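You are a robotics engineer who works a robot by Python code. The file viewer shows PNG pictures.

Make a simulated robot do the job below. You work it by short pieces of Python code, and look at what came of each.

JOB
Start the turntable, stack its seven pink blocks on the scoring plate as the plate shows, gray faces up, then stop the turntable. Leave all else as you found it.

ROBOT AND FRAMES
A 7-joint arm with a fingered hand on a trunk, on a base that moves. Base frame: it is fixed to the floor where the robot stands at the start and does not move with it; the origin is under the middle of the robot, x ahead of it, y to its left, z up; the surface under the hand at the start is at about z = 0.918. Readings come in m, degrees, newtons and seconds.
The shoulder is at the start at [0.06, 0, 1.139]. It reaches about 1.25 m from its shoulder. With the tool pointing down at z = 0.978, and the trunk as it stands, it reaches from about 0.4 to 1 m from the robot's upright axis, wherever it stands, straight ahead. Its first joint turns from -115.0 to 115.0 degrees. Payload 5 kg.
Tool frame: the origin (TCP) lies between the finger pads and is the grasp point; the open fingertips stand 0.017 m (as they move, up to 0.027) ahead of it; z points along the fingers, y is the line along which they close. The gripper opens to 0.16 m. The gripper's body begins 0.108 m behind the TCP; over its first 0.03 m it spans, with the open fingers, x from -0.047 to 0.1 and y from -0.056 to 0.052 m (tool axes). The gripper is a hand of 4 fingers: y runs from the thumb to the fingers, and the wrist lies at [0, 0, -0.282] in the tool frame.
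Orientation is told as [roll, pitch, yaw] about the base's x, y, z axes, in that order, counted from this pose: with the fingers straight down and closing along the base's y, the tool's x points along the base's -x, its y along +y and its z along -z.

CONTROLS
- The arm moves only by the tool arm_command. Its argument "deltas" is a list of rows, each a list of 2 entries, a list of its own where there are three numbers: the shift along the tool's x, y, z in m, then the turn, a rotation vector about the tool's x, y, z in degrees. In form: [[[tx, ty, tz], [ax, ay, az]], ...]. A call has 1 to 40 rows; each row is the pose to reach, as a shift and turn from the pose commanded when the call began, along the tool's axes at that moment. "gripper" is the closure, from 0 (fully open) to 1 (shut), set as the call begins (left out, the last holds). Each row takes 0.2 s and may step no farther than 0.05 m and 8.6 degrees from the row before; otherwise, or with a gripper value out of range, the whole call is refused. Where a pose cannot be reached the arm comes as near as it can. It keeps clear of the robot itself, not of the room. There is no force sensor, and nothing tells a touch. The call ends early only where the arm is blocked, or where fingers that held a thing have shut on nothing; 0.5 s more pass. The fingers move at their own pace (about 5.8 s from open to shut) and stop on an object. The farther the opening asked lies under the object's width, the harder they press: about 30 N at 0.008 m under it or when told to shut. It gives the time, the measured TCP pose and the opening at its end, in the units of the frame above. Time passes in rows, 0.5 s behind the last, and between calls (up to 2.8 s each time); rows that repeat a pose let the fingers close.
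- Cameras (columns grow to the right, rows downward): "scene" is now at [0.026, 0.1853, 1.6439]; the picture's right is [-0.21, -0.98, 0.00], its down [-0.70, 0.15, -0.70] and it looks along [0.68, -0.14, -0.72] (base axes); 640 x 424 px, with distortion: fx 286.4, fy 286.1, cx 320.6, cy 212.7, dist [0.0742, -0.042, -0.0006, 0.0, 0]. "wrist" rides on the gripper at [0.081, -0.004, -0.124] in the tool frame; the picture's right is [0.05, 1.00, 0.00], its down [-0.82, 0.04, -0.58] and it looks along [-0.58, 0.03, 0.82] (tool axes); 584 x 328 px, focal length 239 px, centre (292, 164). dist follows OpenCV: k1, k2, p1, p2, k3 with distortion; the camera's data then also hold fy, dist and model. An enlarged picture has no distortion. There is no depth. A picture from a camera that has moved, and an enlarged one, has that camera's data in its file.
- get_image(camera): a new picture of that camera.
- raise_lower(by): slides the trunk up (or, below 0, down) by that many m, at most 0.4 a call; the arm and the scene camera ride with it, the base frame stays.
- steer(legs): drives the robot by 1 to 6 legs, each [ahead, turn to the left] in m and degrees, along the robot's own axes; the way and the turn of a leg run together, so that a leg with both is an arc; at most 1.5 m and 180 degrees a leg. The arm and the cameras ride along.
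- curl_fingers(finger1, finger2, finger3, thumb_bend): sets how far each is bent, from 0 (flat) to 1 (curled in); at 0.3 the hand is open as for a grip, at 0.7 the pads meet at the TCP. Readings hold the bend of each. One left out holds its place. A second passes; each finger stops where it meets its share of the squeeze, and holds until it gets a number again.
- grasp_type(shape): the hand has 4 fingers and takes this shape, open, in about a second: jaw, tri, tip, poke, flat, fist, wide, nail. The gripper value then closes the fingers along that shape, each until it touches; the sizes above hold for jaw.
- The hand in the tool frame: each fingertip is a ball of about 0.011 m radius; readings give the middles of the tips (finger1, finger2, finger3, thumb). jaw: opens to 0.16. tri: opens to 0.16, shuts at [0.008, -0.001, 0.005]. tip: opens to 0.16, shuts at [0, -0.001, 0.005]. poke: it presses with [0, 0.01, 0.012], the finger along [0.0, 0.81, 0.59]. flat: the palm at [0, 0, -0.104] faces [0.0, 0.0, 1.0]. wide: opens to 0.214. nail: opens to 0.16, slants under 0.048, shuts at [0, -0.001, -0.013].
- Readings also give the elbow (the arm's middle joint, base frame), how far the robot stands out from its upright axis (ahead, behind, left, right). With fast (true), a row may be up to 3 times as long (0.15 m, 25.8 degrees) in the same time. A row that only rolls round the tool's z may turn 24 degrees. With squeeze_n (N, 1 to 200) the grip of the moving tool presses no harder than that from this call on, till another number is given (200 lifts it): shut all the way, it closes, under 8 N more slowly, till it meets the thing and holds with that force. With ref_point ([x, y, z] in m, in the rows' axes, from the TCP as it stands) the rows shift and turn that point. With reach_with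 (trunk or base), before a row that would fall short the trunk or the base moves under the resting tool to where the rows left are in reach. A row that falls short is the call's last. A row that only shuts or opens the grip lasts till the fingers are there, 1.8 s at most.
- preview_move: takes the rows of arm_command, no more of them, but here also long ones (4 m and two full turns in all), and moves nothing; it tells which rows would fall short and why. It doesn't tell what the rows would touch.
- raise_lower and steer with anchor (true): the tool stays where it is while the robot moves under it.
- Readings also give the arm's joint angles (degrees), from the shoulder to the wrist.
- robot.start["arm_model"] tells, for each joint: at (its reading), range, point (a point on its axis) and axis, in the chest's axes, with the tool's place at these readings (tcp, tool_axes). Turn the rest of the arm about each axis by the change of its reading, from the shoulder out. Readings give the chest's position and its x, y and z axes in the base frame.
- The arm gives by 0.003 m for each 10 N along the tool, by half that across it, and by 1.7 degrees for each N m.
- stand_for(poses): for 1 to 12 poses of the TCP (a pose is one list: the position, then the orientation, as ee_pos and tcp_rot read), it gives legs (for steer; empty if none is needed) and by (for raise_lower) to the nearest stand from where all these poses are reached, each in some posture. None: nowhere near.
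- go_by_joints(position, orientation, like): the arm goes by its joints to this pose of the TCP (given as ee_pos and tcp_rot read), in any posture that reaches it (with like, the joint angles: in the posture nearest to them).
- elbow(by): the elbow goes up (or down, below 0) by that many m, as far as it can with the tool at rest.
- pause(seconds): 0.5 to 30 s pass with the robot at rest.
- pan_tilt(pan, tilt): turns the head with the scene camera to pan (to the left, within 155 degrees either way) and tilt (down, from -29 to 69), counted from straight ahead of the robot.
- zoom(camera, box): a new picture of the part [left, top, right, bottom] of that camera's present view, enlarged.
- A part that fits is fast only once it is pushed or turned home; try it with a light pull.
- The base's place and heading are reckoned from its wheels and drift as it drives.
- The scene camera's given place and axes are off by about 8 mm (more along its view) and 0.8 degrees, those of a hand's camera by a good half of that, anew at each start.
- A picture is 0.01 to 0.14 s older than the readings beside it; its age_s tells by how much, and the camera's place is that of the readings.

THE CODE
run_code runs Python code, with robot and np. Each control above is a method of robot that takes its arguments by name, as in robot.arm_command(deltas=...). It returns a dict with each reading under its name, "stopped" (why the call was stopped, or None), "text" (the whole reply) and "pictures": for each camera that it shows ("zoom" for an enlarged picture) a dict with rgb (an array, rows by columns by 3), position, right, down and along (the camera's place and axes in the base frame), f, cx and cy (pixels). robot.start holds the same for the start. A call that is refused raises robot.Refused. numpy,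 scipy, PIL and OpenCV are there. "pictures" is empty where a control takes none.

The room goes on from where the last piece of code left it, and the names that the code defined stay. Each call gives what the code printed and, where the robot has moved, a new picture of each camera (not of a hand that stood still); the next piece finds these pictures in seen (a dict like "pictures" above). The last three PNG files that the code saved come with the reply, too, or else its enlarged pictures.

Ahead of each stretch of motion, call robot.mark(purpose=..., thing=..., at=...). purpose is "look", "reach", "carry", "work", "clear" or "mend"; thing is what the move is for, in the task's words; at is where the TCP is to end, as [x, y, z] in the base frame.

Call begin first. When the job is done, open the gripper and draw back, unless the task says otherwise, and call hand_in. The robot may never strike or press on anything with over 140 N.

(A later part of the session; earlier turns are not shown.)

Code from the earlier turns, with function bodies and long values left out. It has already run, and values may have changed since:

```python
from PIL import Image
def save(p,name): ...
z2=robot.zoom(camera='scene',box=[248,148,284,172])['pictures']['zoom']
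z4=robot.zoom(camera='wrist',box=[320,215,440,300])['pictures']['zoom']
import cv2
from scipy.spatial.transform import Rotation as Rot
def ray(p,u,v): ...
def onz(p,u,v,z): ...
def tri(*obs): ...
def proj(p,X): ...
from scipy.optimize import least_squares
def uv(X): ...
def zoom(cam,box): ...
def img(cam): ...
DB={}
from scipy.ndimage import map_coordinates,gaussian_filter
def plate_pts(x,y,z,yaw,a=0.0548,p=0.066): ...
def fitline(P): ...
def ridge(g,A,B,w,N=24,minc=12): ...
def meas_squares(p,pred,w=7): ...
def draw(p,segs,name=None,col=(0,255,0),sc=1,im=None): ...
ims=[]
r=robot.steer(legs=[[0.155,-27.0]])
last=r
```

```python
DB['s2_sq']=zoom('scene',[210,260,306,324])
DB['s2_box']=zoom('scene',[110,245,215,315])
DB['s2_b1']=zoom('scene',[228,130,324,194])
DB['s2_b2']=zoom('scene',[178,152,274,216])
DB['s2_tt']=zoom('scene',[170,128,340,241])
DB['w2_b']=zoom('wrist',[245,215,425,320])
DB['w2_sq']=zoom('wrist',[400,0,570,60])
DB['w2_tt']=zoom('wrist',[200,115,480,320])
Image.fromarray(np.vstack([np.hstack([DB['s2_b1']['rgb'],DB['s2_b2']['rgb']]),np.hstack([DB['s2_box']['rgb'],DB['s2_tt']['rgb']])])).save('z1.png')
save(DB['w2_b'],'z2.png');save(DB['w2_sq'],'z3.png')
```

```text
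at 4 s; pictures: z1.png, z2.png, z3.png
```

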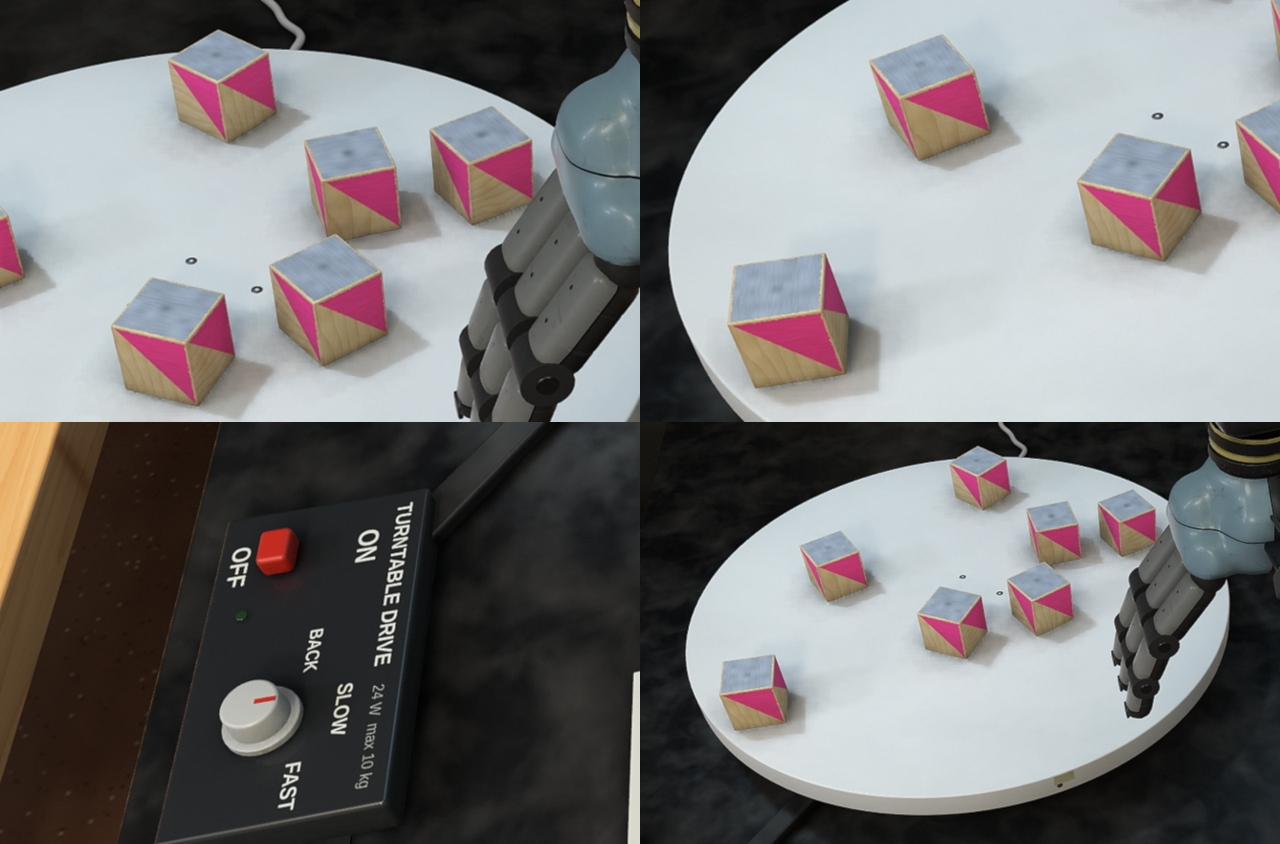

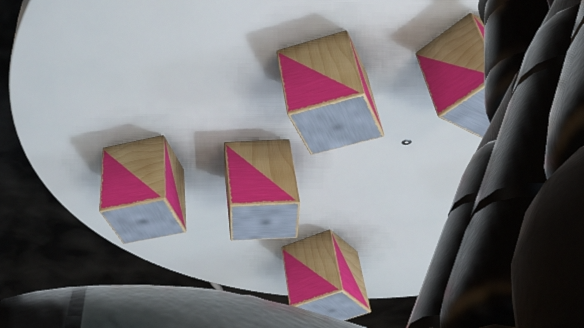

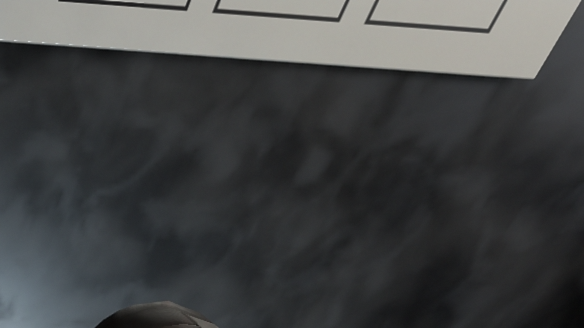

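```python
def cube(x,y,z0,yaw,s=0.0508):
    u=np.array([np.cos(yaw),np.sin(yaw),0])*s/2;v=np.array([-np.sin(yaw),np.cos(yaw),0])*s/2;c=np.array([x,y,z0])
    b=[c+u-v,c+u+v,c-u+v,c-u-v]   # ccw from above
    return np.array(b+[q+[0,0,s] for q in b])
FACES=[(0,1,5,4),(1,2,6,5),(2,3,7,6),(3,0,4,7),(4,5,6,7),(3,2,1,0)]
def visfaces(C,o):
    c=C.mean(0);out=[]
    for f in FACES:
        m=C[list(f)].mean(0);n=(m-c)/np.linalg.norm(m-c);d=(o-m)/np.linalg.norm(o-m);out.append(n@d)
    return np.array(out)
def chans(p):
    if 'ch' not in p:
        a=gaussian_filter(p['rgb'].astype(np.float32),(0.6,0.6,0));S=a.sum(2)+30
        p['ch']=dict(pink=(a[...,0]-a[...,1])/S,chroma=(a[...,0]-np.minimum(a[...,2],a[...,1]))/S,yel=(a[...,1]-a[...,2])/S,rb=(a[...,0]-a[...,2])/S,lum=a.mean(2))
    return p['ch']
def pinkmask(p):
    c=chans(p);return ((c['pink']>0.17)&(c['yel']<-0.03)).astype(np.float32)
def render_pink(shape,Q,vis):
    m=np.zeros(shape,np.uint8)
    for f,v in zip(FACES[:4],vis):
        if v>0: cv2.fillConvexPoly(m,np.round(Q[[f[1],f[2],f[3]]]*16).astype(np.int32),1,cv2.LINE_8,4)
    return m
def coarse(p,Q,vis,R=40):
    lo=np.floor(Q.min(0))-6;hi=np.ceil(Q.max(0))+6;sh=(int(hi[1]-lo[1]),int(hi[0]-lo[0]))
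    T=render_pink(sh,Q-lo,vis).astype(np.float32);H=np.zeros(sh,np.uint8);cv2.fillConvexPoly(H,cv2.convexHull(np.round(Q-lo).astype(np.int32)),1)
    T2=T-0.7*(H-T).clip(0,1);pad=800;M=np.pad(pinkmask(p),pad)
    x0,y0=int(lo[0])+pad-R,int(lo[1])+pad-R
    if x0<0 or y0<0 or x0+sh[1]+2*R>M.shape[1] or y0+sh[0]+2*R>M.shape[0]: return np.zeros(2),0
    sc=cv2.matchTemplate(M[y0:y0+sh[0]+2*R,x0:x0+sh[1]+2*R],T2.astype(np.float32),cv2.TM_CCORR)
    sc=gaussian_filter(sc,1);j,i=np.unravel_index(sc.argmax(),sc.shape)
    return np.array([i-R,j-R],float),sc.max()/max(T.sum(),1)
def meas_cube(p,Q,vis,w=5):
    ch=chans(p);H,W=ch['pink'].shape;obs=[];cen=Q.mean(0);E={}
    for f,v in zip(FACES,vis):
        for k in range(4): E.setdefault(tuple(sorted((f[k],f[(k+1)%4]))),[]).append(v)
    jobs=[]
    for (i,j),v in E.items():
        if max(v)>0 and min(v)<=0 and min(np.abs(v))>0.03: jobs.append((i,j,'sil',cen))
        elif min(v)>0.15 and i>=4: jobs.append((i,j,'ridge',cen))
    for f,v in zip(FACES[:4],vis):
        if v>0.2: jobs.append((f[1],f[3],'diag',Q[f[2]]))
    ss=np.arange(-w,w+.01,0.25)
    for i,j,kind,ins in jobs:
        A,B=Q[i],Q[j];d=B-A
        if np.linalg.norm(d)<12:continue
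        n=np.array([-d[1],d[0]])/np.linalg.norm(d)
        if (ins-A)@n>0:n=-n
        pts=[]
        for t in np.linspace(.15,.85,16):
            P=A+d*t+ss[:,None]*n
            if P.min()<3 or P[:,0].max()>W-4 or P[:,1].max()>H-4:continue
            f=lambda c,o:map_coordinates(ch[c],[P[:,1]+o*n[1],P[:,0]+o*n[0]],order=1)
            if kind=='sil':
                sc=np.minimum(f('chroma',-1),.11)-np.minimum(f('chroma',1),.11);th=0.018
                sc=sc*(f('chroma',2.5)<0.06)*(f('lum',2.5)>70)
            elif kind=='diag': sc=f('pink',-1)-f('pink',1);th=0.06
            else:
                o=max(2,np.linalg.norm(d)*0.04);sc=f('yel',0)-np.maximum(f('yel',-o),-.02)/2-np.maximum(f('yel',o),-.02)/2;th=0.025
            k=sc.argmax()
            if sc[k]>th and 0<k<len(ss)-1:
                sl=slice(max(0,k-5),k+6);wv=np.clip(sc[sl]-0.6*sc[k],0,None);pts.append((P[sl]*wv[:,None]).sum(0)/wv.sum())
        if len(pts)>=7:
            l,P=fitline(pts)
            if len(P)>=7 and abs(l[:2]@n)>0.985:
                e=P[[0,-1]];e=e-np.outer(e@l[:2]+l[2],l[:2]);obs.append((i,j,e,kind))
    return obs
def lineres(Q,obs):
    out=[]
    for o in obs:
        A,B=Q[o[0]],Q[o[1]];d=B-A;n=np.array([-d[1],d[0]])/np.hypot(*d);out.append((o[2]-A)@n)
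    return np.concatenate(out) if out else np.zeros(0)
tops={'A':('s2_b2',[(95,267),(186,254),(183,310),(89,324)]),'B':('s2_b2',[(230,60),(303,34),(333,70),(261,98)]),
'C':('s2_b1',[(152,278),(224,294),(186,343),(111,325)]),'D':('s2_b1',[(336,235),(381,272),(313,305),(270,267)]),
'E':('s2_b1',[(304,139),(378,128),(395,167),(321,180)]),'F':('s2_b1',[(493,106),(531,140),(468,164),(430,129)]),'G':('s2_b1',[(218,30),(268,54),(218,84),(169,59)])}
B0={}
for n,(k,q) in tops.items():
    P=np.array([onz(DB[k],*a,1.0)[:2] for a in q]);c=P.mean(0);D=P-c
    yaw=np.angle(np.mean(np.exp(4j*(np.arctan2(D[:,1],D[:,0])-np.pi/4))))/4
    B0[n]=np.r_[c,yaw];print(n,c,np.degrees(yaw),np.linalg.norm(D,axis=1).mean()*2**.5)
ims=[]
for k in ('s2_b1','s2_b2','w2_b','s1_blk','s0_blk','w1_blk'):
    p=DB[k];p['cubes']={};im=None
    for n,b in B0.items():
        C=cube(b[0],b[1],0.949,b[2]);Q=proj(p,C);vis=visfaces(C,p['position'])
        sh,sc=coarse(p,Q,vis,45)
        if sc>0.4:
            o=meas_cube(p,Q+sh,vis);print(k,n,sh,round(float(sc),2),len(o))
            if len(o)>=5:p['cubes'][n]=o
    ims.append(np.pad(draw(p,[o[2] for v in p['cubes'].values() for o in v]),((0,422-p['rgb'].shape[0]),(0,640-p['rgb'].shape[1]),(0,0))))
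Image.fromarray(np.vstack([np.hstack(ims[:2]),np.hstack(ims[2:4]),np.hstack(ims[4:])])).save('z1.png')
```

```text
A [ 1.211  -0.0232] -25.042271151616834 0.05241309952993561
B [ 1.3677 -0.1874] -1.9709101113560785 0.052328750462438706
C [ 1.1826 -0.2486] 32.42027248029411 0.0523946667055112
D [ 1.1559 -0.3503] 1.9238759563378145 0.052598921179327116
E [ 1.2583 -0.4351] -20.765545216858264 0.052448695168168635
F [ 1.22   -0.5214] -4.157547704017876 0.05254884433374152
G [ 1.4265 -0.4262] 13.597405987584422 0.05303547905728873
s2_b1 C [0. 3.] 0.83 8
s2_b1 D [-1.  1.] 0.82 8
s2_b1 E [-1.  2.] 0.76 7
s2_b1 F [-1.  2.] 0.8 8
s2_b1 G [-1.  1.] 0.82 8
s2_b2 A [1. 2.] 0.82 8
s2_b2 B [-2.  2.] 0.79 8
s2_b2 C [1. 3.] 0.83 8
w2_b C [ 3. -2.] 0.58 4
w2_b D [-8. -1.] 0.8 5
w2_b E [-14.   5.] 0.84 5
w2_b F [-18.   6.] 0.79 6
w2_b G [-7. 11.] 0.79 6
s1_blk C [ 1. -5.] 0.74 6
s1_blk D [-1. -6.] 0.81 8
s1_blk E [ 0. -4.] 0.78 7
s1_blk F [-1. -3.] 0.81 8
s1_blk G [ 2. -2.] 0.8 8
s0_blk C [  3. -16.] 0.85 8
s0_blk D [  1. -17.] 0.84 8
s0_blk E [  2. -15.] 0.81 6
s0_blk F [  1. -14.] 0.83 8
s0_blk G [  5. -11.] 0.5 6
w1_blk A [-45.  20.] 0.82 3
at 4 s; pictures: z1.png
```

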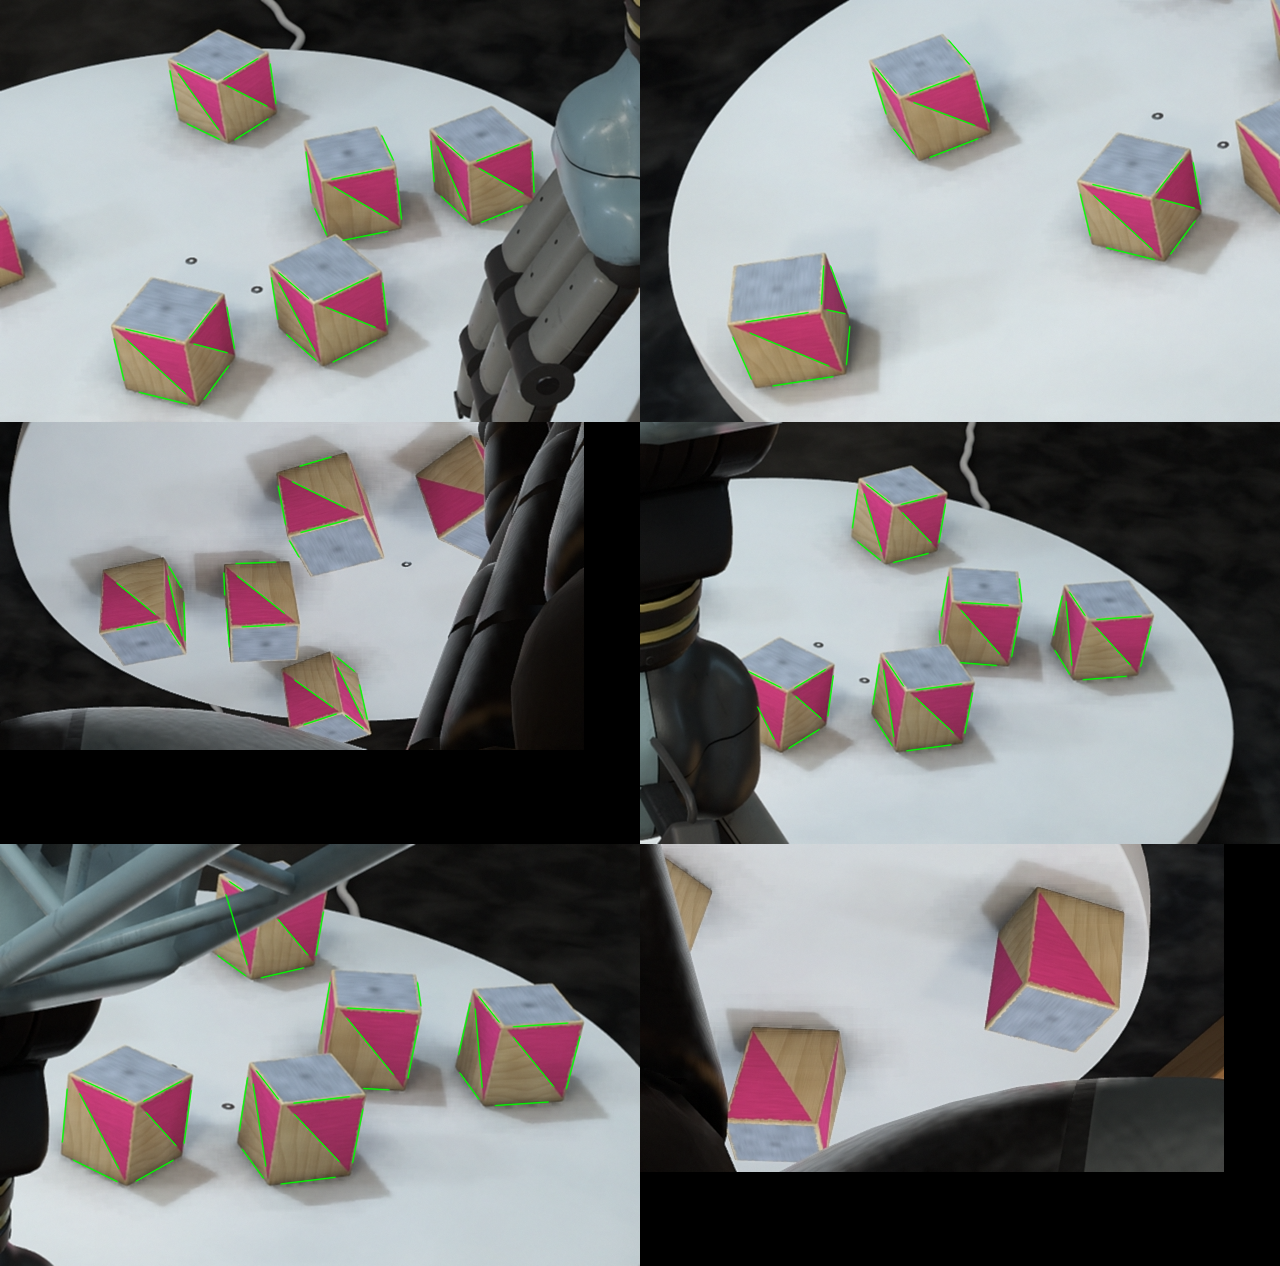

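```python
def meas_cube(p,Q,vis,w=5,dark_ok=False):
    ch=chans(p);H,W=ch['pink'].shape;obs=[];cen=Q.mean(0);E={}
    for f,v in zip(FACES,vis):
        for k in range(4): E.setdefault(tuple(sorted((f[k],f[(k+1)%4]))),[]).append(v)
    jobs=[]
    for (i,j),v in E.items():
        if max(v)>0 and min(v)<=0 and min(np.abs(v))>0.03: jobs.append((i,j,'back' if (i>=4 and vis[4]>0) else 'sil',cen))
        elif min(v)>0.15 and i>=4: jobs.append((i,j,'ridge',cen))
    for f,v in zip(FACES[:4],vis):
        if v>0.2: jobs.append((f[1],f[3],'diag',Q[f[2]]))
    ss=np.arange(-w,w+.01,0.25);size=max(np.linalg.norm(Q[i]-Q[j]) for i,j in E)
    for i,j,kind,ins in jobs:
        A,B=Q[i],Q[j];d=B-A
        if np.linalg.norm(d)<12:continue
        n=np.array([-d[1],d[0]])/np.linalg.norm(d)
        if (ins-A)@n>0:n=-n
        pts=[]
        for t in np.linspace(.12,.88,18):
            P=A+d*t+ss[:,None]*n
            if P.min()<3 or P[:,0].max()>W-4 or P[:,1].max()>H-4:continue
            f=lambda c,o:map_coordinates(ch[c],[P[:,1]+o*n[1],P[:,0]+o*n[0]],order=1)
            if kind=='sil':
                sc=f('lum',.75)-f('lum',-.75);th=7
                if dark_ok: sc=np.abs(sc)
                else: sc=sc*(f('lum',2.5)>60)
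                sc=sc*(f('chroma',-2.5)-f('chroma',3)>0.025)*(f('chroma',4)<0.08)
            elif kind=='diag': sc=f('pink',-1)-f('pink',1);th=0.05
            elif kind=='back':
                sc=(f('rb',0)-f('rb',-3)/2-f('rb',3)/2)*(f('lum',3)>90)*(f('chroma',4)<0.04)*(f('rb',-4)<0);th=0.008
            else:
                o=max(2,size*0.04);sc=f('yel',0)-np.maximum(f('yel',-o),-.02)/2-np.maximum(f('yel',o),-.02)/2;th=0.02
            k=sc.argmax()
            if sc[k]>th and 0<k<len(ss)-1:
                sl=slice(max(0,k-5),k+6);wv=np.clip(sc[sl]-0.6*sc[k],0,None);q=(P[sl]*wv[:,None]).sum(0)/wv.sum()
                if kind=='back': q=q+n*0.018*abs((Q[4:].mean(0)-A)@n)*2
                pts.append(q)
        if len(pts)>=7:
            l,P=fitline(pts)
            if len(P)>=7 and abs(l[:2]@n)>0.985:
                e=P[[0,-1]];e=e-np.outer(e@l[:2]+l[2],l[:2]);obs.append((i,j,e,kind))
    return obs
SIG={'sil':0.5,'diag':0.7,'ridge':1.0,'back':1.0}
def wres(Q,obs): return lineres(Q,obs)/np.repeat([SIG[o[3]] for o in obs],2)
def corr(p,d,drift=None,noise=None):
    R=np.c_[p['right'],p['down'],p['along']];u_,_,v_=np.linalg.svd(R);R=u_@v_
    o=p['position']+R@d[:3];R=R@Rot.from_rotvec(d[3:6]).as_matrix()
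    if noise is not None: o=o+noise[:3];R=Rot.from_rotvec(noise[3:]).as_matrix()@R
    if drift is not None:
        Z=Rot.from_rotvec([0,0,drift[2]]).as_matrix();o=Z@o+[drift[0],drift[1],0];R=Z@R
    q={k:p[k] for k in ('f','fy','dist','rgb') if k in p};q.update(position=o,right=R[:,0],down=R[:,1],along=R[:,2],cx=p['cx']-.5,cy=p['cy']-.5);return q
class Par:
    def __init__(s): s.v={};s.pr={}
    def add(s,k,v,sig=None):
        if k not in s.v: s.v[k]=np.array(v,float)
        if sig is not None: s.pr[k]=(np.array(v,float),np.array(sig,float))
    def solve(s,fun,keys=None,**kw):
        keys=keys or list(s.v);n=np.cumsum([0]+[len(s.v[k]) for k in keys])
        def un(x): d=dict(s.v);d.update({k:x[n[i]:n[i+1]] for i,k in enumerate(keys)});return d
        def F(x):
            d=un(x);r=fun(d);r=np.sign(r)*np.sqrt(2*4*(np.sqrt(1+r*r/4)-1))
            return np.concatenate([r]+[(d[k]-s.pr[k][0])/s.pr[k][1] for k in keys if k in s.pr])
        r=least_squares(F,np.concatenate([s.v[k] for k in keys]),x_scale=0.001,max_nfev=25,**kw);s.v=un(r.x)
        sd=np.sqrt(np.diag(np.linalg.pinv(r.jac.T@r.jac)));s.sd={k:sd[n[i]:n[i+1]] for i,k in enumerate(keys)}
        return np.sqrt(np.mean(r.fun**2))
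PA=Par()
PA.add('wrist',np.zeros(6),[.003,.003,.004,.006,.006,.006]);PA.add('scene',np.zeros(6),[.006,.006,.008,.01,.01,.01])
PA.add('drift',np.zeros(3),[.01,.01,.02]);PA.add('plate',[0.747,-0.029,0.918,np.radians(-26.9),.0548,.066],[1,1,.01,1,1,1])
PA.add('tt',[0.955,0.0508],[.05,.003])
for n,b in B0.items(): PA.add(n,b)
for k,p in DB.items():
    p['stop']=k[:2];p['pre']=k[1] in '01';p['cam']='wrist' if k[0]=='w' else 'scene'
    PA.add('n'+k[:2],np.zeros(6),[.0005]*3+[.001]*3)
def cam(p,d=None):
    d=d or PA.v
    return corr(p,d[p['cam']],d['drift'] if p.get('pre') else None,d.get('n'+p.get('stop','?')))
def ba(d):
    out=[]
    for k,p in DB.items():
        if not(p.get('sq') or p.get('cubes')):continue
        c=cam(p,d)
        if p.get('sq'): out.append(lineres(proj(c,plate_pts(*d['plate'])),p['sq'])/0.3)
        for n,o in p.get('cubes',{}).items():
            b=d[n];out.append(wres(proj(c,cube(b[0],b[1],d['tt'][0],b[2],d['tt'][1])),o))
    return np.concatenate(out)
def coarse_sq(p,pred,R=40):
    g=p['rgb'].astype(np.float32).mean(2);bh=cv2.morphologyEx(g,cv2.MORPH_BLACKHAT,np.ones((7,7)));bh=gaussian_filter(np.clip(bh,0,60),1.5)
    P=np.array([pred[4*k+e]*(1-t)+pred[4*k+(e+1)%4]*t for k in range(3) for e in range(4) for t in np.linspace(0,1,10)])
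    best=max((map_coordinates(bh,[P[:,1]+j,P[:,0]+i],order=1).sum(),i,j) for i in range(-R,R+1,2) for j in range(-R,R+1,2))
    return np.array(best[1:],float)
def remeasure(keys,R=60):
    for k in keys:
        p=DB[k];p['cubes']={};c=cam(p)
        for n in B0:
            b=PA.v[n];C=cube(b[0],b[1],PA.v['tt'][0],b[2],PA.v['tt'][1]);Q=proj(c,C);vis=visfaces(C,c['position'])
            sh,sc=coarse(p,Q,vis,R)
            if sc>0.65:
                o=meas_cube(p,Q+(sh if R>8 else 0),vis,5 if R>8 else 3)
                if len(o)>=5:p['cubes'][n]=o
p=DB['s2_sq'];pred=proj(p,plate_pts(0.7565,-0.0058,.918,np.radians(-26.9)));sh=coarse_sq(p,pred);p['sq']=meas_squares(p,pred+sh,7);print(sh,len(p['sq']))
BK=('s2_b1','s2_b2','w2_b','s1_blk','s0_blk','w1_blk')
remeasure(BK)
print(PA.solve(ba))
p=DB['w2_sq'];pred=proj(cam(p),plate_pts(*PA.v['plate']));p['sq']=meas_squares(p,pred,7);print(len(p['sq']))
remeasure(BK,6);print(PA.solve(ba))
for k in PA.v:print(k,PA.v[k],PA.sd[k])
print({k:{n:len(o) for n,o in DB[k]['cubes'].items()} for k in BK})
```

```text
[ 4. -2.] 12
1.0404777847777364
2
0.8756555006581648
wrist [ 0.0007  0.0013  0.0021 -0.0002  0.0062  0.0018] [0.0027 0.0027 0.0034 0.0012 0.0029 0.0039]
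scene [ 0.0045  0.0047 -0.0071  0.0035  0.014   0.0067] [0.0035 0.0028 0.0044 0.0011 0.0034 0.0035]
drift [-0.0016  0.0002  0.0071] [0.0018 0.002  0.0009]
plate [ 0.7455 -0.0195  0.9199 -0.4647  0.0541  0.0664] [0.0032 0.0031 0.0036 0.0048 0.0002 0.0003]
tt [0.9948 0.0508] [0.0036 0.0002]
A [ 1.148  -0.0315 -0.4375] [0.0041 0.004  0.0062]
B [ 1.2943 -0.1893 -0.0394] [0.0045 0.0045 0.0064]
C [ 1.1192 -0.2452  0.5768] [0.0039 0.0038 0.0061]
D [ 1.0941 -0.3425  0.0195] [0.0039 0.0038 0.0059]
E [ 1.1895 -0.4238 -0.3312] [0.0043 0.0042 0.0061]
F [ 1.153  -0.5058 -0.07  ] [0.0043 0.0041 0.0061]
G [ 1.3496 -0.4178  0.2518] [0.0048 0.0047 0.0076]
nw0 [-0.0006  0.0002  0.0002  0.0006  0.0006  0.    ] [0.0004 0.0004 0.0005 0.0008 0.0009 0.0008]
ns0 [-0.0003  0.     -0.     -0.0001  0.0005 -0.0001] [0.0004 0.0004 0.0005 0.0007 0.0007 0.0007]
nw1 [ 0.0008 -0.0002 -0.0004 -0.0004 -0.0004 -0.0001] [0.0004 0.0004 0.0004 0.0008 0.0008 0.0007]
ns1 [ 0.0001 -0.0001 -0.0001  0.0001  0.0002 -0.0001] [0.0004 0.0004 0.0005 0.0007 0.0007 0.0007]
nw2 [-0.0001  0.      0.0002 -0.0001 -0.0001  0.0001] [0.0005 0.0005 0.0004 0.0009 0.0008 0.0009]
ns2 [ 0.0002 -0.      0.0001 -0.0004 -0.0006  0.    ] [0.0005 0.0005 0.0005 0.0007 0.0007 0.0008]
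{'s2_b1': {'C': 10, 'D': 10, 'E': 8, 'F': 10, 'G': 8}, 's2_b2': {'A': 8, 'B': 9, 'C': 10}, 'w2_b': {'D': 8, 'E': 6, 'F': 10, 'G': 8}, 's1_blk': {'C': 8, 'D': 10, 'E': 7, 'F': 10, 'G': 8}, 's0_blk': {'C': 10, 'D': 9, 'E': 7, 'F': 9}, 'w1_blk': {'A': 10, 'B': 9}}
at 4 s; pictures: none, as the robot has not moved
```

```python
ZT=PA.v['tt'][0]
def meas_rim(p,c,cen,R,w=12,angs=range(0,360,3)):
    L=chans(p)['lum'];H,W=L.shape;out=[];ss=np.arange(-w,w,.25)
    for a in np.radians(list(angs)):
        e=np.array([np.cos(a),np.sin(a),0]);X=np.r_[cen,PA.v['tt'][0]]+R*e
        if e@(c['position']-X)>-0.02:continue   # far side only: a clean silhouette
        t=np.array([-e[1],e[0],0]);q=proj(c,[X,X+.001*t,X+.001*e]);d=q[1]-q[0];n=np.array([-d[1],d[0]]);n/=np.linalg.norm(n);n*=np.sign(n@(q[2]-q[0]))
        P=q[0]+ss[:,None]*n
        if P.min()<3 or P[:,0].max()>W-4 or P[:,1].max()>H-4:continue
        f=lambda o:map_coordinates(L,[P[:,1]+o*n[1],P[:,0]+o*n[0]],order=1)
        sc=(f(-1)-f(1))*(f(-3)>170)*(f(3)<60);k=sc.argmax()
        if sc[k]>70:out.append(P[k])
    return np.array(out)
allP=[]
for k in ('s2_tt','w2_tt'):
    p=DB[k];c=cam(p);q=meas_rim(p,c,[1.17,-0.29],0.305,25);P=np.array([onz(c,*a,ZT)[:2] for a in q]);allP.append(P)
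    r=least_squares(lambda a:np.linalg.norm(P-a[:2],axis=1)-a[2],[1.2,-.3,.3],loss='cauchy',f_scale=.001);print(k,len(P),r.x,np.median(np.abs(r.fun)))
c=cam(DB['s2_b1']);print('screws',onz(c,191,261,ZT),onz(c,257,289,ZT))
z2['cam']='scene';z2['pre']=True;z2['stop']='s0';z4['cam']='wrist';z4['pre']=True;z4['stop']='w0'
cs,cw,c0,c4=cam(DB['s2_box']),cam(DB['w1_box']),cam(z2),cam(z4)
print('switch top',tri((c0,292,198),(c4,258,263),(cs,275,546-422),(cw,263,243)))
led=tri((c0,188,310),(c4,320,216),(cs,240,616-422),(cw,308,209));print('led',led)
on=tri((c0,455,272),(c4,187,214),(cs,367,546-422),(cw,209,207));print('ON',on)
zb_=on[0][2]
print('OFF',onz(cs,241,567-422,zb_),'corners',[onz(cs,q[0],q[1]-422,zb_) for q in [(230,521),(432,488),(384,804)]])
Image.fromarray(DB['s2_box']['rgb'][60:220,200:440]).resize((960,640),Image.BICUBIC).save('z1.png')
```

```text
s2_tt 55 [ 1.1792 -0.2908  0.3066] 0.0002164983362304418
w2_tt 23 [ 1.1794 -0.2883  0.3088] 0.0001878501395584098
screws [ 1.2149 -0.3084  0.9948] [ 1.1614 -0.327   0.9948]
switch top (array([1.0156, 0.1961, 0.9531]), [np.float64(0.0011534885142133531), np.float64(0.0007893628101135506), np.float64(9.24759679354581e-05), np.float64(0.0005261603469249953)])
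led (array([0.9942, 0.227 , 0.9387]), [np.float64(0.00034653969223873295), np.float64(0.00033169179962201856), np.float64(0.0001947742299287911), np.float64(0.00036650180680566766)])
ON (array([0.996 , 0.1572, 0.9387]), [np.float64(0.000261066075056124), np.float64(0.0007431857060667514), np.float64(0.0003407628559590805), np.float64(0.00016398936404499526)])
OFF [1.0266 0.2168 0.9387] corners [array([1.0625, 0.212 , 0.9387]), array([1.0128, 0.1134, 0.9387]), array([0.8363, 0.2049, 0.9387])]
at 4 s; pictures: z1.png
```

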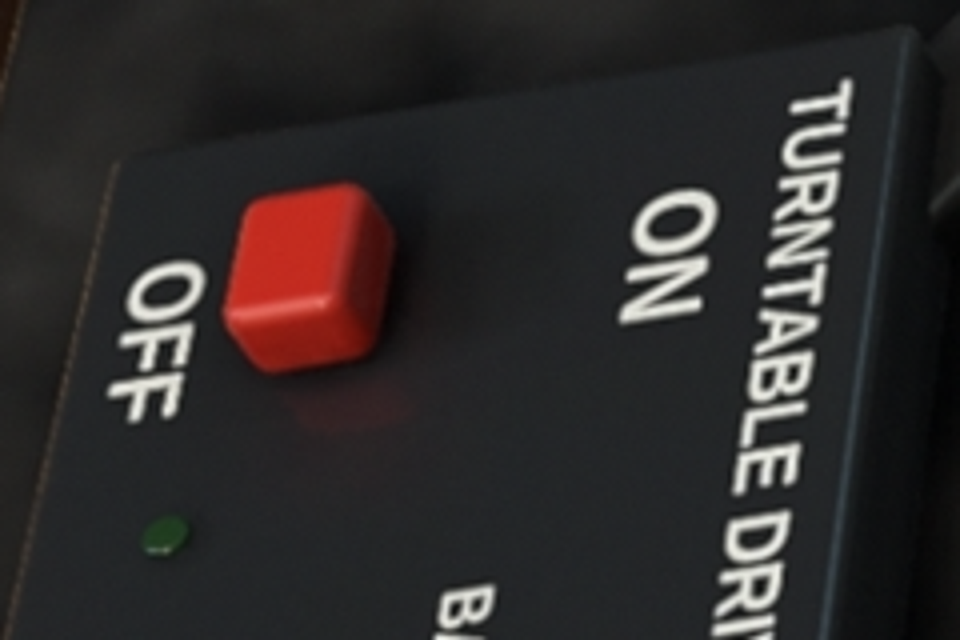

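```python
R0=np.diag([-1.,1,-1])
def Rof(rpy): return Rot.from_euler('xyz',rpy,degrees=True).as_matrix()@R0
def rpyof(R): return Rot.from_matrix(R@R0).as_euler('xyz',degrees=True)
CMD=[np.array(last['ee_pos'],float),Rof(last['tcp_rot'])]
LOG=[]
def rows_of(poses):
    return [[(CMD[1].T@(p-CMD[0])).tolist(),np.degrees(Rot.from_matrix(CMD[1].T@R).as_rotvec()).tolist()] for p,R in poses]
def run(poses,**kw):
    global last
    t0=last['t'];r=robot.arm_command(deltas=rows_of(poses),**kw);last=r
    CMD[0],CMD[1]=np.array(poses[-1][0],float),poses[-1][1]
    e=np.array(r['ee_pos'])-CMD[0];er=np.degrees(Rot.from_matrix(Rof(r['tcp_rot'])@CMD[1].T).as_rotvec())
    LOG.append((t0,r['t'],len(poses),e,er))
    print('t %.2f->%.2f rows %d stopped %s pos %s rot %s err mm %s deg %s gap %s\n  tips %s\n  q %s'%(t0,r['t'],len(poses),r['stopped'],r['ee_pos'],r['tcp_rot'],np.round(e*1e3,1),np.round(er,2),r['finger_gap'],r['fingertips'],r['joint angles']))
    if r['stopped']: print(r['text'])
    return r
def ease(n,a=0.25):
    t=np.linspace(0,1,2001);v=np.minimum(1,np.minimum(t,1-t)/a);v=np.sin(v*np.pi/2);s=np.cumsum(v);s=(s-s[0])/(s[-1]-s[0])
    return np.interp(np.arange(1,n+1)/n,t,s)
def curve(pts,blend=0.05):
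    pts=[np.array(p,float) for p in pts];out=[pts[0]]
    for a,b,c in zip(pts,pts[1:],pts[2:]):
        la,lc=np.linalg.norm(a-b),np.linalg.norm(c-b);A=b+(a-b)*min(blend/la,.5);C=b+(c-b)*min(blend/lc,.5)
        out+=[(1-t)**2*A+2*t*(1-t)*b+t*t*C for t in np.linspace(0,1,20)]
    P=np.array(out+[pts[-1]]);s=np.r_[0,np.cumsum(np.linalg.norm(np.diff(P,axis=0),axis=1)+1e-9)]
    return (lambda u:np.array([np.interp(u*s[-1],s,P[:,i]) for i in range(3)])),s[-1]
def path(pts,R1=None,step=0.046,rstep=8.0,blend=0.05,nmin=1,rwin=(0,1),start=None):
    p0,Ra=start or CMD;R1=Ra if R1 is None else R1;f,L=curve([p0]+list(pts),blend);rv=Rot.from_matrix(Ra.T@R1).as_rotvec();ang=np.degrees(np.linalg.norm(rv))
    for n in range(nmin,80):
        s=np.r_[0,ease(n)];w=np.clip((s-rwin[0])/(rwin[1]-rwin[0]),0,1)
        if np.diff(s).max()*L<=step and np.diff(w).max()*ang<=rstep:break
    return [(f(a),Ra@Rot.from_rotvec(rv*b).as_matrix()) for a,b in zip(s[1:],w[1:])]
YT=np.degrees(PA.v['plate'][3]);U3=np.array([np.cos(np.radians(YT)),np.sin(np.radians(YT)),0]);V3=np.array([-U3[1],U3[0],0]);Z3=np.array([0,0,1.])
def G(op): return float(1-op/0.16)
SW=np.array([1.0156,0.1961,0.953])
P=path([SW+Z3*0.11-V3*0.03,SW+Z3*0.05],Rof([0,0,YT]),blend=0.12);print(len(P))
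print(robot.preview_move(deltas=rows_of(P))['text'])
robot.mark(purpose='reach',thing='turntable switch',at=(SW+Z3*0.006).tolist())
r=run(P,gripper=G(0.034));print(r['text'])
```

```text
17
every row is in reach
fingertips at the last pose, as now bent (base frame): [[1.029, 0.29, 0.996], [1.056, 0.277, 0.996], [1.083, 0.263, 0.996], [0.975, 0.114, 0.999]]
t 4.20->8.70 rows 17 stopped None pos [1.0147, 0.196, 1.0013] rot [-0.1, 0.0, -27.0] err mm [-0.9 -0.1 -1.7] deg [-0.09  0.05 -0.38] gap 0.033
  tips [[0.0305, 0.0279, 0.007], [-0.0005, 0.0284, 0.0067], [-0.0301, 0.0275, 0.0065], [-0.0006, -0.03, 0.0036]]
  q [-33.0, 59.2, 21.3, 65.6, -21.4, 58.9, -33.8]
t: 8.7
ee_pos: [1.0147, 0.196, 1.0013]
tcp_rot: [-0.1, 0.0, -27.0]
finger_gap: 0.033
shape: jaw
bend: [0.61, 0.61, 0.61, 0.62]
fingertips: [[0.0305, 0.0279, 0.007], [-0.0005, 0.0284, 0.0067], [-0.0301, 0.0275, 0.0065], [-0.0006, -0.03, 0.0036]]
joint angles: [-33.0, 59.2, 21.3, 65.6, -21.4, 58.9, -33.8]
elbow: [0.6455, 0.0069, 1.4898]
joints allow a turn about the tool's z of: [240.0, -150.0]
trunk travel left (down, up): [-0.623, 0.367]
robot x, y, heading: [0.1461, -0.0337, -26.4]
stands out: [0.74, 0.31, 0.668, 0.35]
chest position: [0.147, -0.0354, 1.2679]
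chest axes: [[0.8961, -0.4439, -0.0001], [0.4439, 0.8961, -0.0004], [0.0003, 0.0003, 1.0]]
head pan, tilt: [-11.9, 46.0]
at 9 s; pictures: scene, wrist
```

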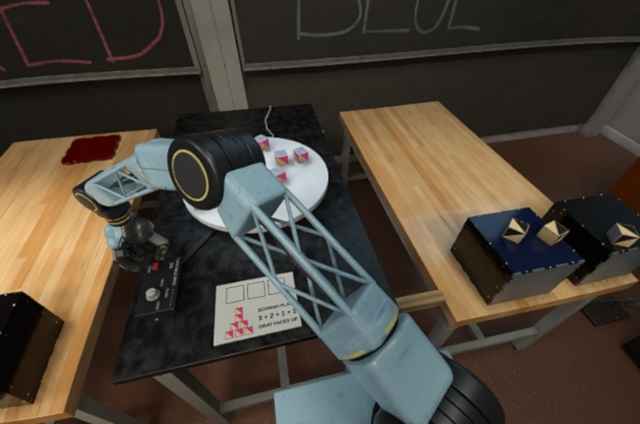

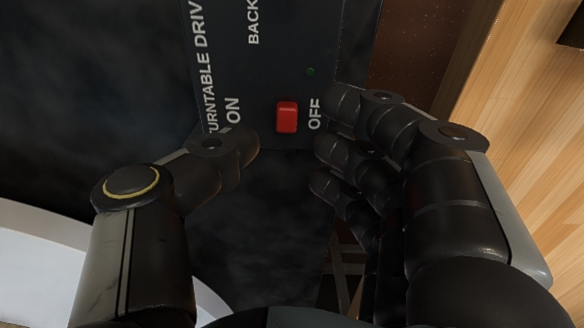

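```python
NS=[3]
def shot(camn,box,key=None):
    p=zoom(camn,box) if box is not None else img(camn)
    p['stop']=camn[0]+str(NS[0]);p['pre']=False;p['ee']=(np.array(last['ee_pos']),Rof(last['tcp_rot']));p['tips']=np.array(last['fingertips'])
    if key: DB[key]=p;PA.add('n'+p['stop'],np.zeros(6),[.0005]*3+[.001]*3)
    return p
p=shot('wrist',[180,55,420,205],'w3_sw');c=cam(p)
ps=shot('scene',[100,215,196,279],'s3_sw');cs3=cam(ps)
def overlay_tips(p,c,sc=2):
    im=draw(p,[],sc=sc);o,R=p['ee']
    for t in p['tips']:
        X=o+R@t;d=X-c['position'];d/=np.linalg.norm(d);a=np.cross(d,[0,0,1.]);a/=np.linalg.norm(a);b=np.cross(d,a)
        Q=proj(c,[X+.011*(a*np.cos(x)+b*np.sin(x)) for x in np.linspace(0,2*np.pi,30)]);draw(p,zip(Q[:-1],Q[1:]),sc=sc,im=im)
    return im
im=overlay_tips(p,c)
for X in (SW,led[0],on[0]):
    q=proj(c,X)[0];print(q);draw(p,[(q-[4,0],q+[4,0]),(q-[0,4],q+[0,4])],sc=2,im=im,col=(0,255,255))
Image.fromarray((255*(im/255.)**0.6).astype(np.uint8)).save('z1.png')
Image.fromarray((255*(overlay_tips(ps,cs3)/255.)**0.6).astype(np.uint8)).save('z2.png')
```

```text
[268.6116 139.7201]
[324.5338  37.4795]
[154.7819 118.5488]
at 9 s; pictures: z1.png, z2.png
```

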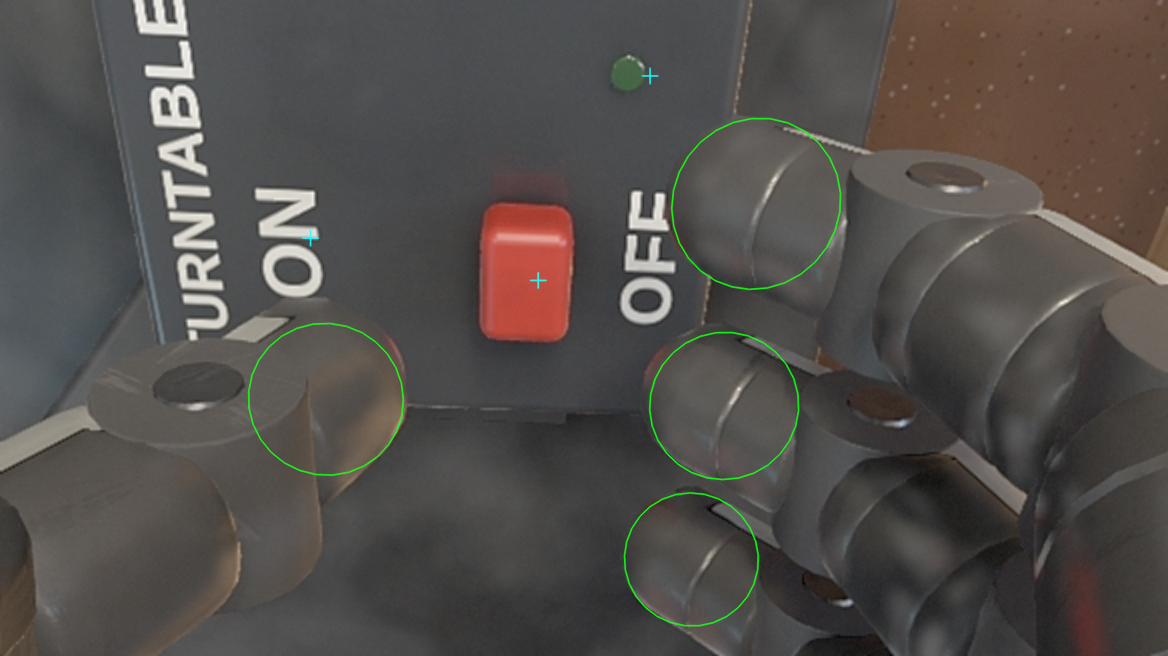

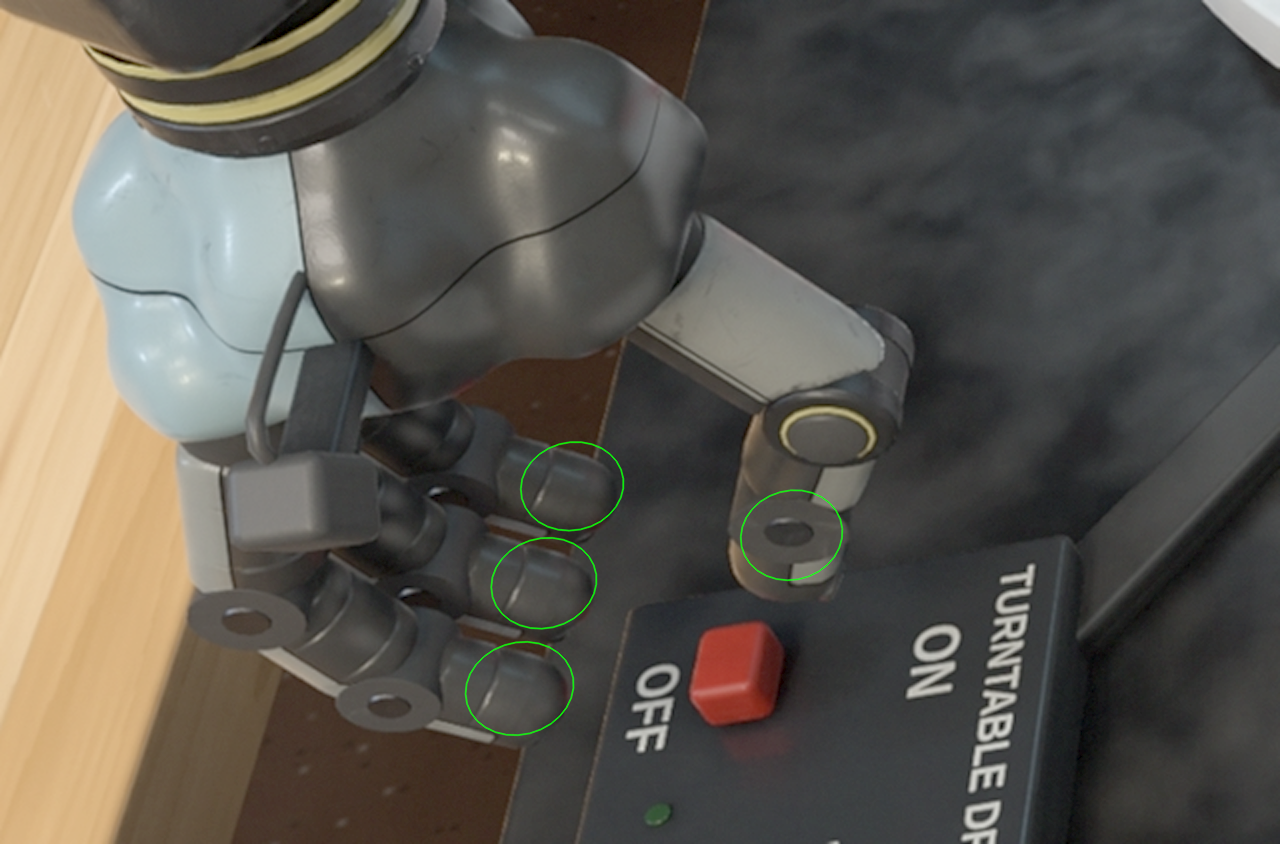

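```python
DB['s0_sw']=z2;DB['w0_sw']=z4
PTS={'sw':{'s0_sw':(292,198),'w0_sw':(258,263),'s2_box':(274.3,122.5),'w1_box':(263,243),'w3_sw':(262.5,143.5)},
'led':{'s0_sw':(188,310),'w0_sw':(320,216),'s2_box':(241,193.5),'w1_box':(308,209),'w3_sw':(313.8,36.3),'s3_sw':(328.7,407)},
'on':{'s0_sw':(455,272),'w0_sw':(187,214),'s2_box':(366.8,124),'w1_box':(209,207),'w3_sw':(144.3,120.5),'s3_sw':(466.5,331)}}
for n,X in (('sw',SW),('led',led[0]),('on',on[0])):PA.add('p'+n,X)
def ba2(d):
    out=[ba(d)]
    for n,o in PTS.items():
        for k,q in o.items(): out.append((proj(cam(DB[k],d),d['p'+n])[0]-q)/1.0)
    return np.concatenate(out)
print(PA.solve(ba2))
for k in PA.v:print(k,PA.v[k],PA.sd[k])
c=cam(DB['w3_sw']);zt=PA.v['psw'][2]
a,b=onz(c,240,143,zt-0.002),onz(c,285,143,zt-0.002);print(np.linalg.norm(a-b))
off=onz(c,323.5,129,PA.v['pon'][2]);print('sw rel mid',(PA.v['psw']-(off+PA.v['pon'])/2)@V3)
```

```text
0.85970175794458
wrist [ 0.0007  0.001   0.0017 -0.0009  0.0061  0.0025] [0.0027 0.0026 0.0034 0.0011 0.0013 0.0015]
scene [ 0.0041  0.0043 -0.0043  0.0037  0.0148  0.007 ] [0.0029 0.0027 0.0035 0.0011 0.0014 0.0013]
drift [-0.001  -0.0011  0.0072] [0.0014 0.0016 0.0008]
plate [ 0.745  -0.0207  0.922  -0.4654  0.0538  0.0661] [0.003  0.0028 0.0032 0.0015 0.0001 0.0001]
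tt [0.9968 0.0505] [0.0032 0.0001]
A [ 1.1453 -0.0328 -0.438 ] [0.0031 0.0028 0.0043]
B [ 1.2908 -0.19   -0.0401] [0.0032 0.0029 0.0045]
C [ 1.1165 -0.2455  0.5763] [0.0031 0.0029 0.0041]
D [ 1.0916 -0.3423  0.0188] [0.0031 0.0029 0.0038]
E [ 1.1865 -0.4234 -0.3319] [0.0032 0.0029 0.0041]
F [ 1.1501 -0.5049 -0.0705] [0.0032 0.003  0.0041]
G [ 1.3458 -0.4175  0.2513] [0.0033 0.003  0.0062]
nw0 [-0.0007  0.0002  0.0005  0.0008 -0.0001  0.0001] [0.0004 0.0004 0.0004 0.0008 0.0008 0.0008]
ns0 [-0.0003  0.0001  0.0001 -0.0001  0.0004 -0.0001] [0.0004 0.0004 0.0005 0.0006 0.0006 0.0006]
nw1 [ 0.0009 -0.0002 -0.0005 -0.0005 -0.0001 -0.    ] [0.0004 0.0004 0.0004 0.0008 0.0008 0.0007]
ns1 [ 0.0001 -0.0001 -0.0001  0.0003  0.0004 -0.0001] [0.0004 0.0004 0.0005 0.0006 0.0006 0.0006]
nw2 [-0.0001  0.      0.0002 -0.0002  0.0002  0.0001] [0.0004 0.0005 0.0004 0.0009 0.0008 0.0008]
ns2 [ 0.0001 -0.     -0.     -0.0004 -0.0005  0.0001] [0.0004 0.0005 0.0004 0.0007 0.0006 0.0007]
nw3 [ 0.      0.0001 -0.0001  0.0001  0.     -0.0001] [0.0005 0.0005 0.0005 0.001  0.001  0.001 ]
ns3 [ 0.     -0.      0.     -0.0002 -0.0002 -0.0001] [0.0005 0.0005 0.0005 0.0008 0.0007 0.0009]
psw [1.0149 0.1938 0.9551] [0.003  0.0028 0.0032]
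pled [0.9913 0.2241 0.9416] [0.003  0.0028 0.0032]
pon [0.9937 0.1549 0.9414] [0.003  0.0028 0.0032]
0.016372744266240673
sw rel mid 0.010513887145188236
at 9 s; pictures: none, as the robot has not moved
```

```python
def sync(): CMD[0]=np.array(last['ee_pos'],float);CMD[1]=Rof(last['tcp_rot'])
sync()
SW=PA.v['psw'].copy();ZS=0.9615
a=np.r_[SW[:2],ZS]-V3*0.003;b=np.r_[SW[:2],ZS]-V3*0.031
P=path([a,b],Rof([0,0,YT]),step=0.009,blend=0.005)
robot.mark(purpose='work',thing='turntable switch',at=b.tolist())
r=run(P);NS[0]+=1
p=shot('wrist',[180,55,420,205]);save(p,'z1.png')
ps=shot('scene',[110,225,206,289]);save(ps,'z2.png');print(p['r'],p['age_s'],ps['age_s'])
q=img('scene');print(q['r'],q['age_s'])
```

```text
t 8.70->11.90 rows 10 stopped None pos [1.0021, 0.1685, 0.9645] rot [-0.2, 0.1, -26.4] err mm [1.1 2.4 3. ] deg [-0.13  0.18  0.22] gap 0.0338
  tips [[0.0305, 0.0279, 0.007], [0.0012, 0.0285, 0.0061], [-0.0301, 0.0275, 0.0065], [-0.0006, -0.03, 0.0036]]
  q [-31.0, 59.8, 20.6, 70.1, -22.1, 54.0, -34.8]
{'stopped': None, 'text': '2.19 times; it has an f, cx and cy of its own', '2.19 times; it has an f, cx and cy of its own': ''} 0.032 0.032
{'stopped': None, 'text': 'taken', 'taken': ''} 0.034
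at 13 s; pictures: scene, wrist, z1.png, z2.png
```

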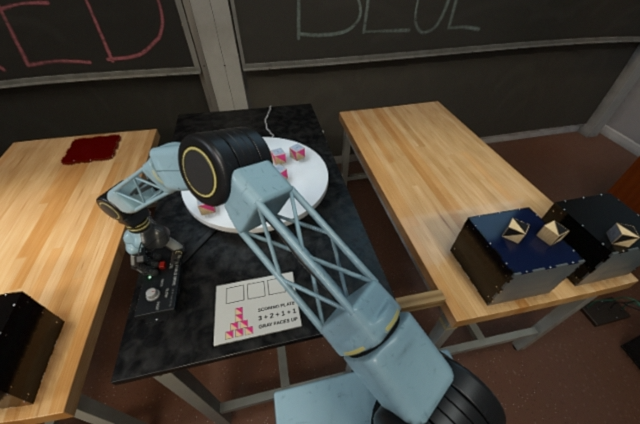

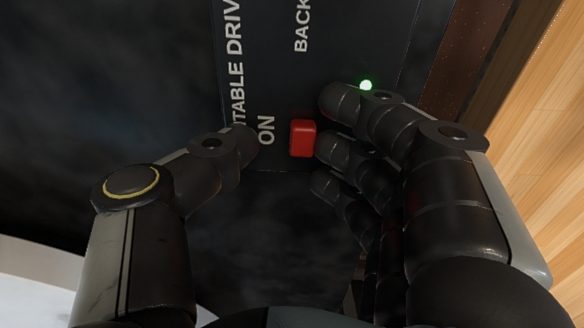

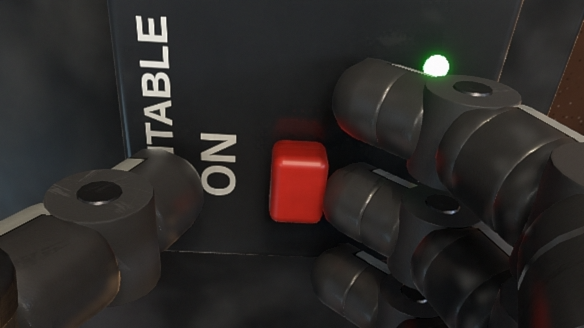

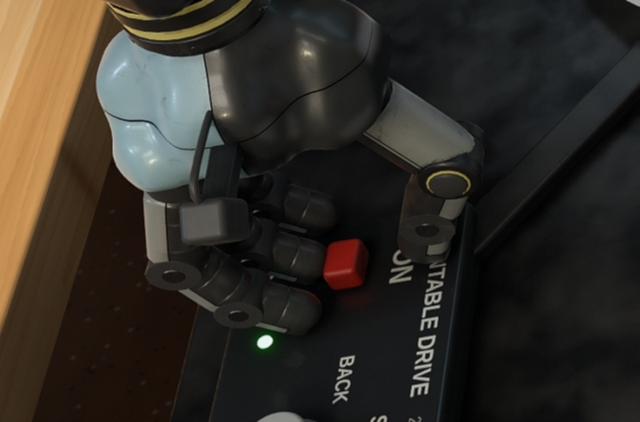

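```python
TP=[]   # timed pictures
def keep(r):
    NS[0]+=1;out={}
    for k,p in r['pictures'].items():
        p['cam']=k;p['t']=r['t']-p['age_s'];p['stop']=k[0]+str(NS[0]);p['pre']=False;p['ee']=(np.array(r['ee_pos']),Rof(r['tcp_rot']));p['tips']=np.array(r['fingertips']);out[k]=p
    TP.append(out);return out
keep(last);print(TP[-1].keys())
p=DB['s2_tt'];c=cam(p);ZT=PA.v['tt'][0];SB=0.0508
q=meas_rim(p,c,[1.176,-0.29],0.305,10);P=np.array([onz(c,*a,ZT)[:2] for a in q])
CEN=least_squares(lambda a:np.linalg.norm(P-a[:2],axis=1)-a[2],[1.2,-.3,.3],loss='cauchy',f_scale=.001).x;print(CEN);CEN=CEN[:2]
ON=list('ABCDEFG')
def rot2(a): return np.array([[np.cos(a),-np.sin(a)],[np.sin(a),np.cos(a)]])
def bpose(n,th,d=None,cen=None):
    d=d or PA.v;cen=CEN if cen is None else cen;b=d[n];return np.r_[cen+rot2(th)@(b[:2]-cen),b[2]+th]
bary=np.array([(i,j,9-i-j) for i in range(10) for j in range(10-i)])+0.5;bary=bary/bary.sum(1)[:,None]
def theta_score(p,c,th,M):
    s=0
    for n in ON:
        b=bpose(n,th);C=cube(b[0],b[1],ZT,b[2])
        if ((C-c['position'])@c['along']).min()<0.03:continue
        vis=visfaces(C,c['position'])
        for f,v in zip(FACES[:4],vis):
            if v>0.1:
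                Q=proj(c,np.r_[bary@C[[f[1],f[2],f[3]]],bary@C[[f[0],f[1],f[3]]]]);a=map_coordinates(M,[Q[:,1],Q[:,0]],order=1);k=len(bary);s+=v*(a[:k].mean()-0.5*a[k:].mean())
    return s
def theta_of(p,lo,hi,st=1.0):
    c=cam(p);ch=chans(p);M=np.clip((ch['pink']-0.06)/0.15,0,1)*(ch['yel']<0.02)
    T=np.radians(np.arange(lo,hi,st));S=[theta_score(p,c,t,M) for t in T];t=T[np.argmax(S)]
    T=t+np.radians(np.arange(-1.2,1.21,.1));S=gaussian_filter(np.array([theta_score(p,c,t,M) for t in T]),2);return np.degrees(T[np.argmax(S)]),max(S)
print('t',TP[0]['scene']['t'],theta_of(TP[0]['scene'],-3,30),'seen',theta_of(dict(seen['scene'],cam='scene'),-3,30))
here=CMD[0].copy();W1=np.array([0.885,-0.23,1.16])
P=path([here+V3*0.007+Z3*0.01,here+V3*0.005+Z3*0.12-U3*0.01,W1],Rof([0,0,-70]),blend=0.1,rwin=(0.12,1))
robot.mark(purpose='reach',thing='pink block',at=[0.92,-0.33,1.034])
r=run(P,gripper=G(0.15));T=keep(r)
for k in T: print(k,T[k]['t'],theta_of(T[k],0,120))
```

```text
dict_keys([])
[ 1.1762 -0.291   0.305 ]
Traceback (most recent call last):
  File "code19", line 30, in <module>
    print('t',TP[0]['scene']['t'],theta_of(TP[0]['scene'],-3,30),'seen',theta_of(dict(seen['scene'],cam='scene'),-3,30))
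              ~~~~~^^^^^^^^^
KeyError: 'scene'
at 13 s; pictures: none, as the robot has not moved
```

```python
import time,os,glob
print({k:v for k,v in seen['scene'].items() if k not in('rgb','ch')})
print('seen',theta_of(dict(seen['scene'],cam='scene'),-3,30))
t0=time.time();m=robot.mark(purpose='clear',thing='turntable switch',at=[1.0,0.17,1.08]);print(m,time.time()-t0)
t0=time.time();q=img('scene');print(time.time()-t0,q['r'],q['age_s'])
t0=time.time();q2=img('scene');print(time.time()-t0,q2['age_s'])
t0=time.time();print(theta_of(q,0,40),theta_of(q2,0,40),time.time()-t0)
q3=img('scene');print(theta_of(q3,0,50),q3['age_s'])
```

```text
{'position': array([0.2526, 0.1203, 1.7733]), 'right': array([-0.6188, -0.7856,  0.0004]), 'down': array([-0.5649,  0.4446, -0.6952]), 'along': array([ 0.5459, -0.4304, -0.7188]), 'f': 286.4, 'cx': 320.6, 'cy': 212.7, 'fy': 286.1, 'dist': array([ 0.0742, -0.042 , -0.0006,  0.    ,  0.    ]), 'model': 'radial', 'age_s': 0.029}
seen (np.float64(7.700000000000001), np.float64(2.004878964832489))
{'pictures': {}} 0.029536724090576172
0.8808267116546631 {'stopped': None, 'text': 'taken', 'taken': ''} 0.021
0.6580333709716797 0.036
(np.float64(9.400000000000002), np.float64(2.0557641162938167)) (np.float64(10.600000000000001), np.float64(2.073216286423215)) 0.2480459213256836
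(np.float64(12.500000000000004), np.float64(2.0835096210160993)) 0.048
at 15 s; pictures: none, as the robot has not moved
```

```python
here=CMD[0].copy();W1=np.array([0.93,-0.14,1.17])
P=path([here+V3*0.008+Z3*0.012,here+V3*0.005+Z3*0.14-U3*0.01,W1],Rof([0,0,-55]),blend=0.1,rwin=(0.15,1))
robot.mark(purpose='reach',thing='pink block',at=[0.95,-0.17,1.034])
r=run(P,gripper=G(0.15));NS[0]+=1
pw=shot('wrist',None);ps=shot('scene',[170,128,340,241])
for p in (pw,ps): print(p['cam'],p['age_s'],theta_of(p,10,60))
save(ps,'z1.png')
```

```text
t 11.90->18.20 rows 12 stopped None pos [0.9328, -0.1388, 1.171] rot [0.0, 0.0, -54.7] err mm [2.8 1.2 1. ] deg [-0.  -0.   0.3] gap 0.1499
  tips [[0.0301, 0.0866, 0.0053], [0.0002, 0.086, 0.0061], [-0.0306, 0.0857, 0.0056], [0.0004, -0.0882, 0.0041]]
  q [-8.2, 35.9, 17.9, 86.3, -11.9, 59.7, -32.6]
wrist 0.043 (np.float64(24.000000000000004), np.float64(3.4589508135532654))
scene 0.018 (np.float64(25.400000000000002), np.float64(3.6565692586852783))
at 19 s; pictures: scene, wrist, z1.png
```

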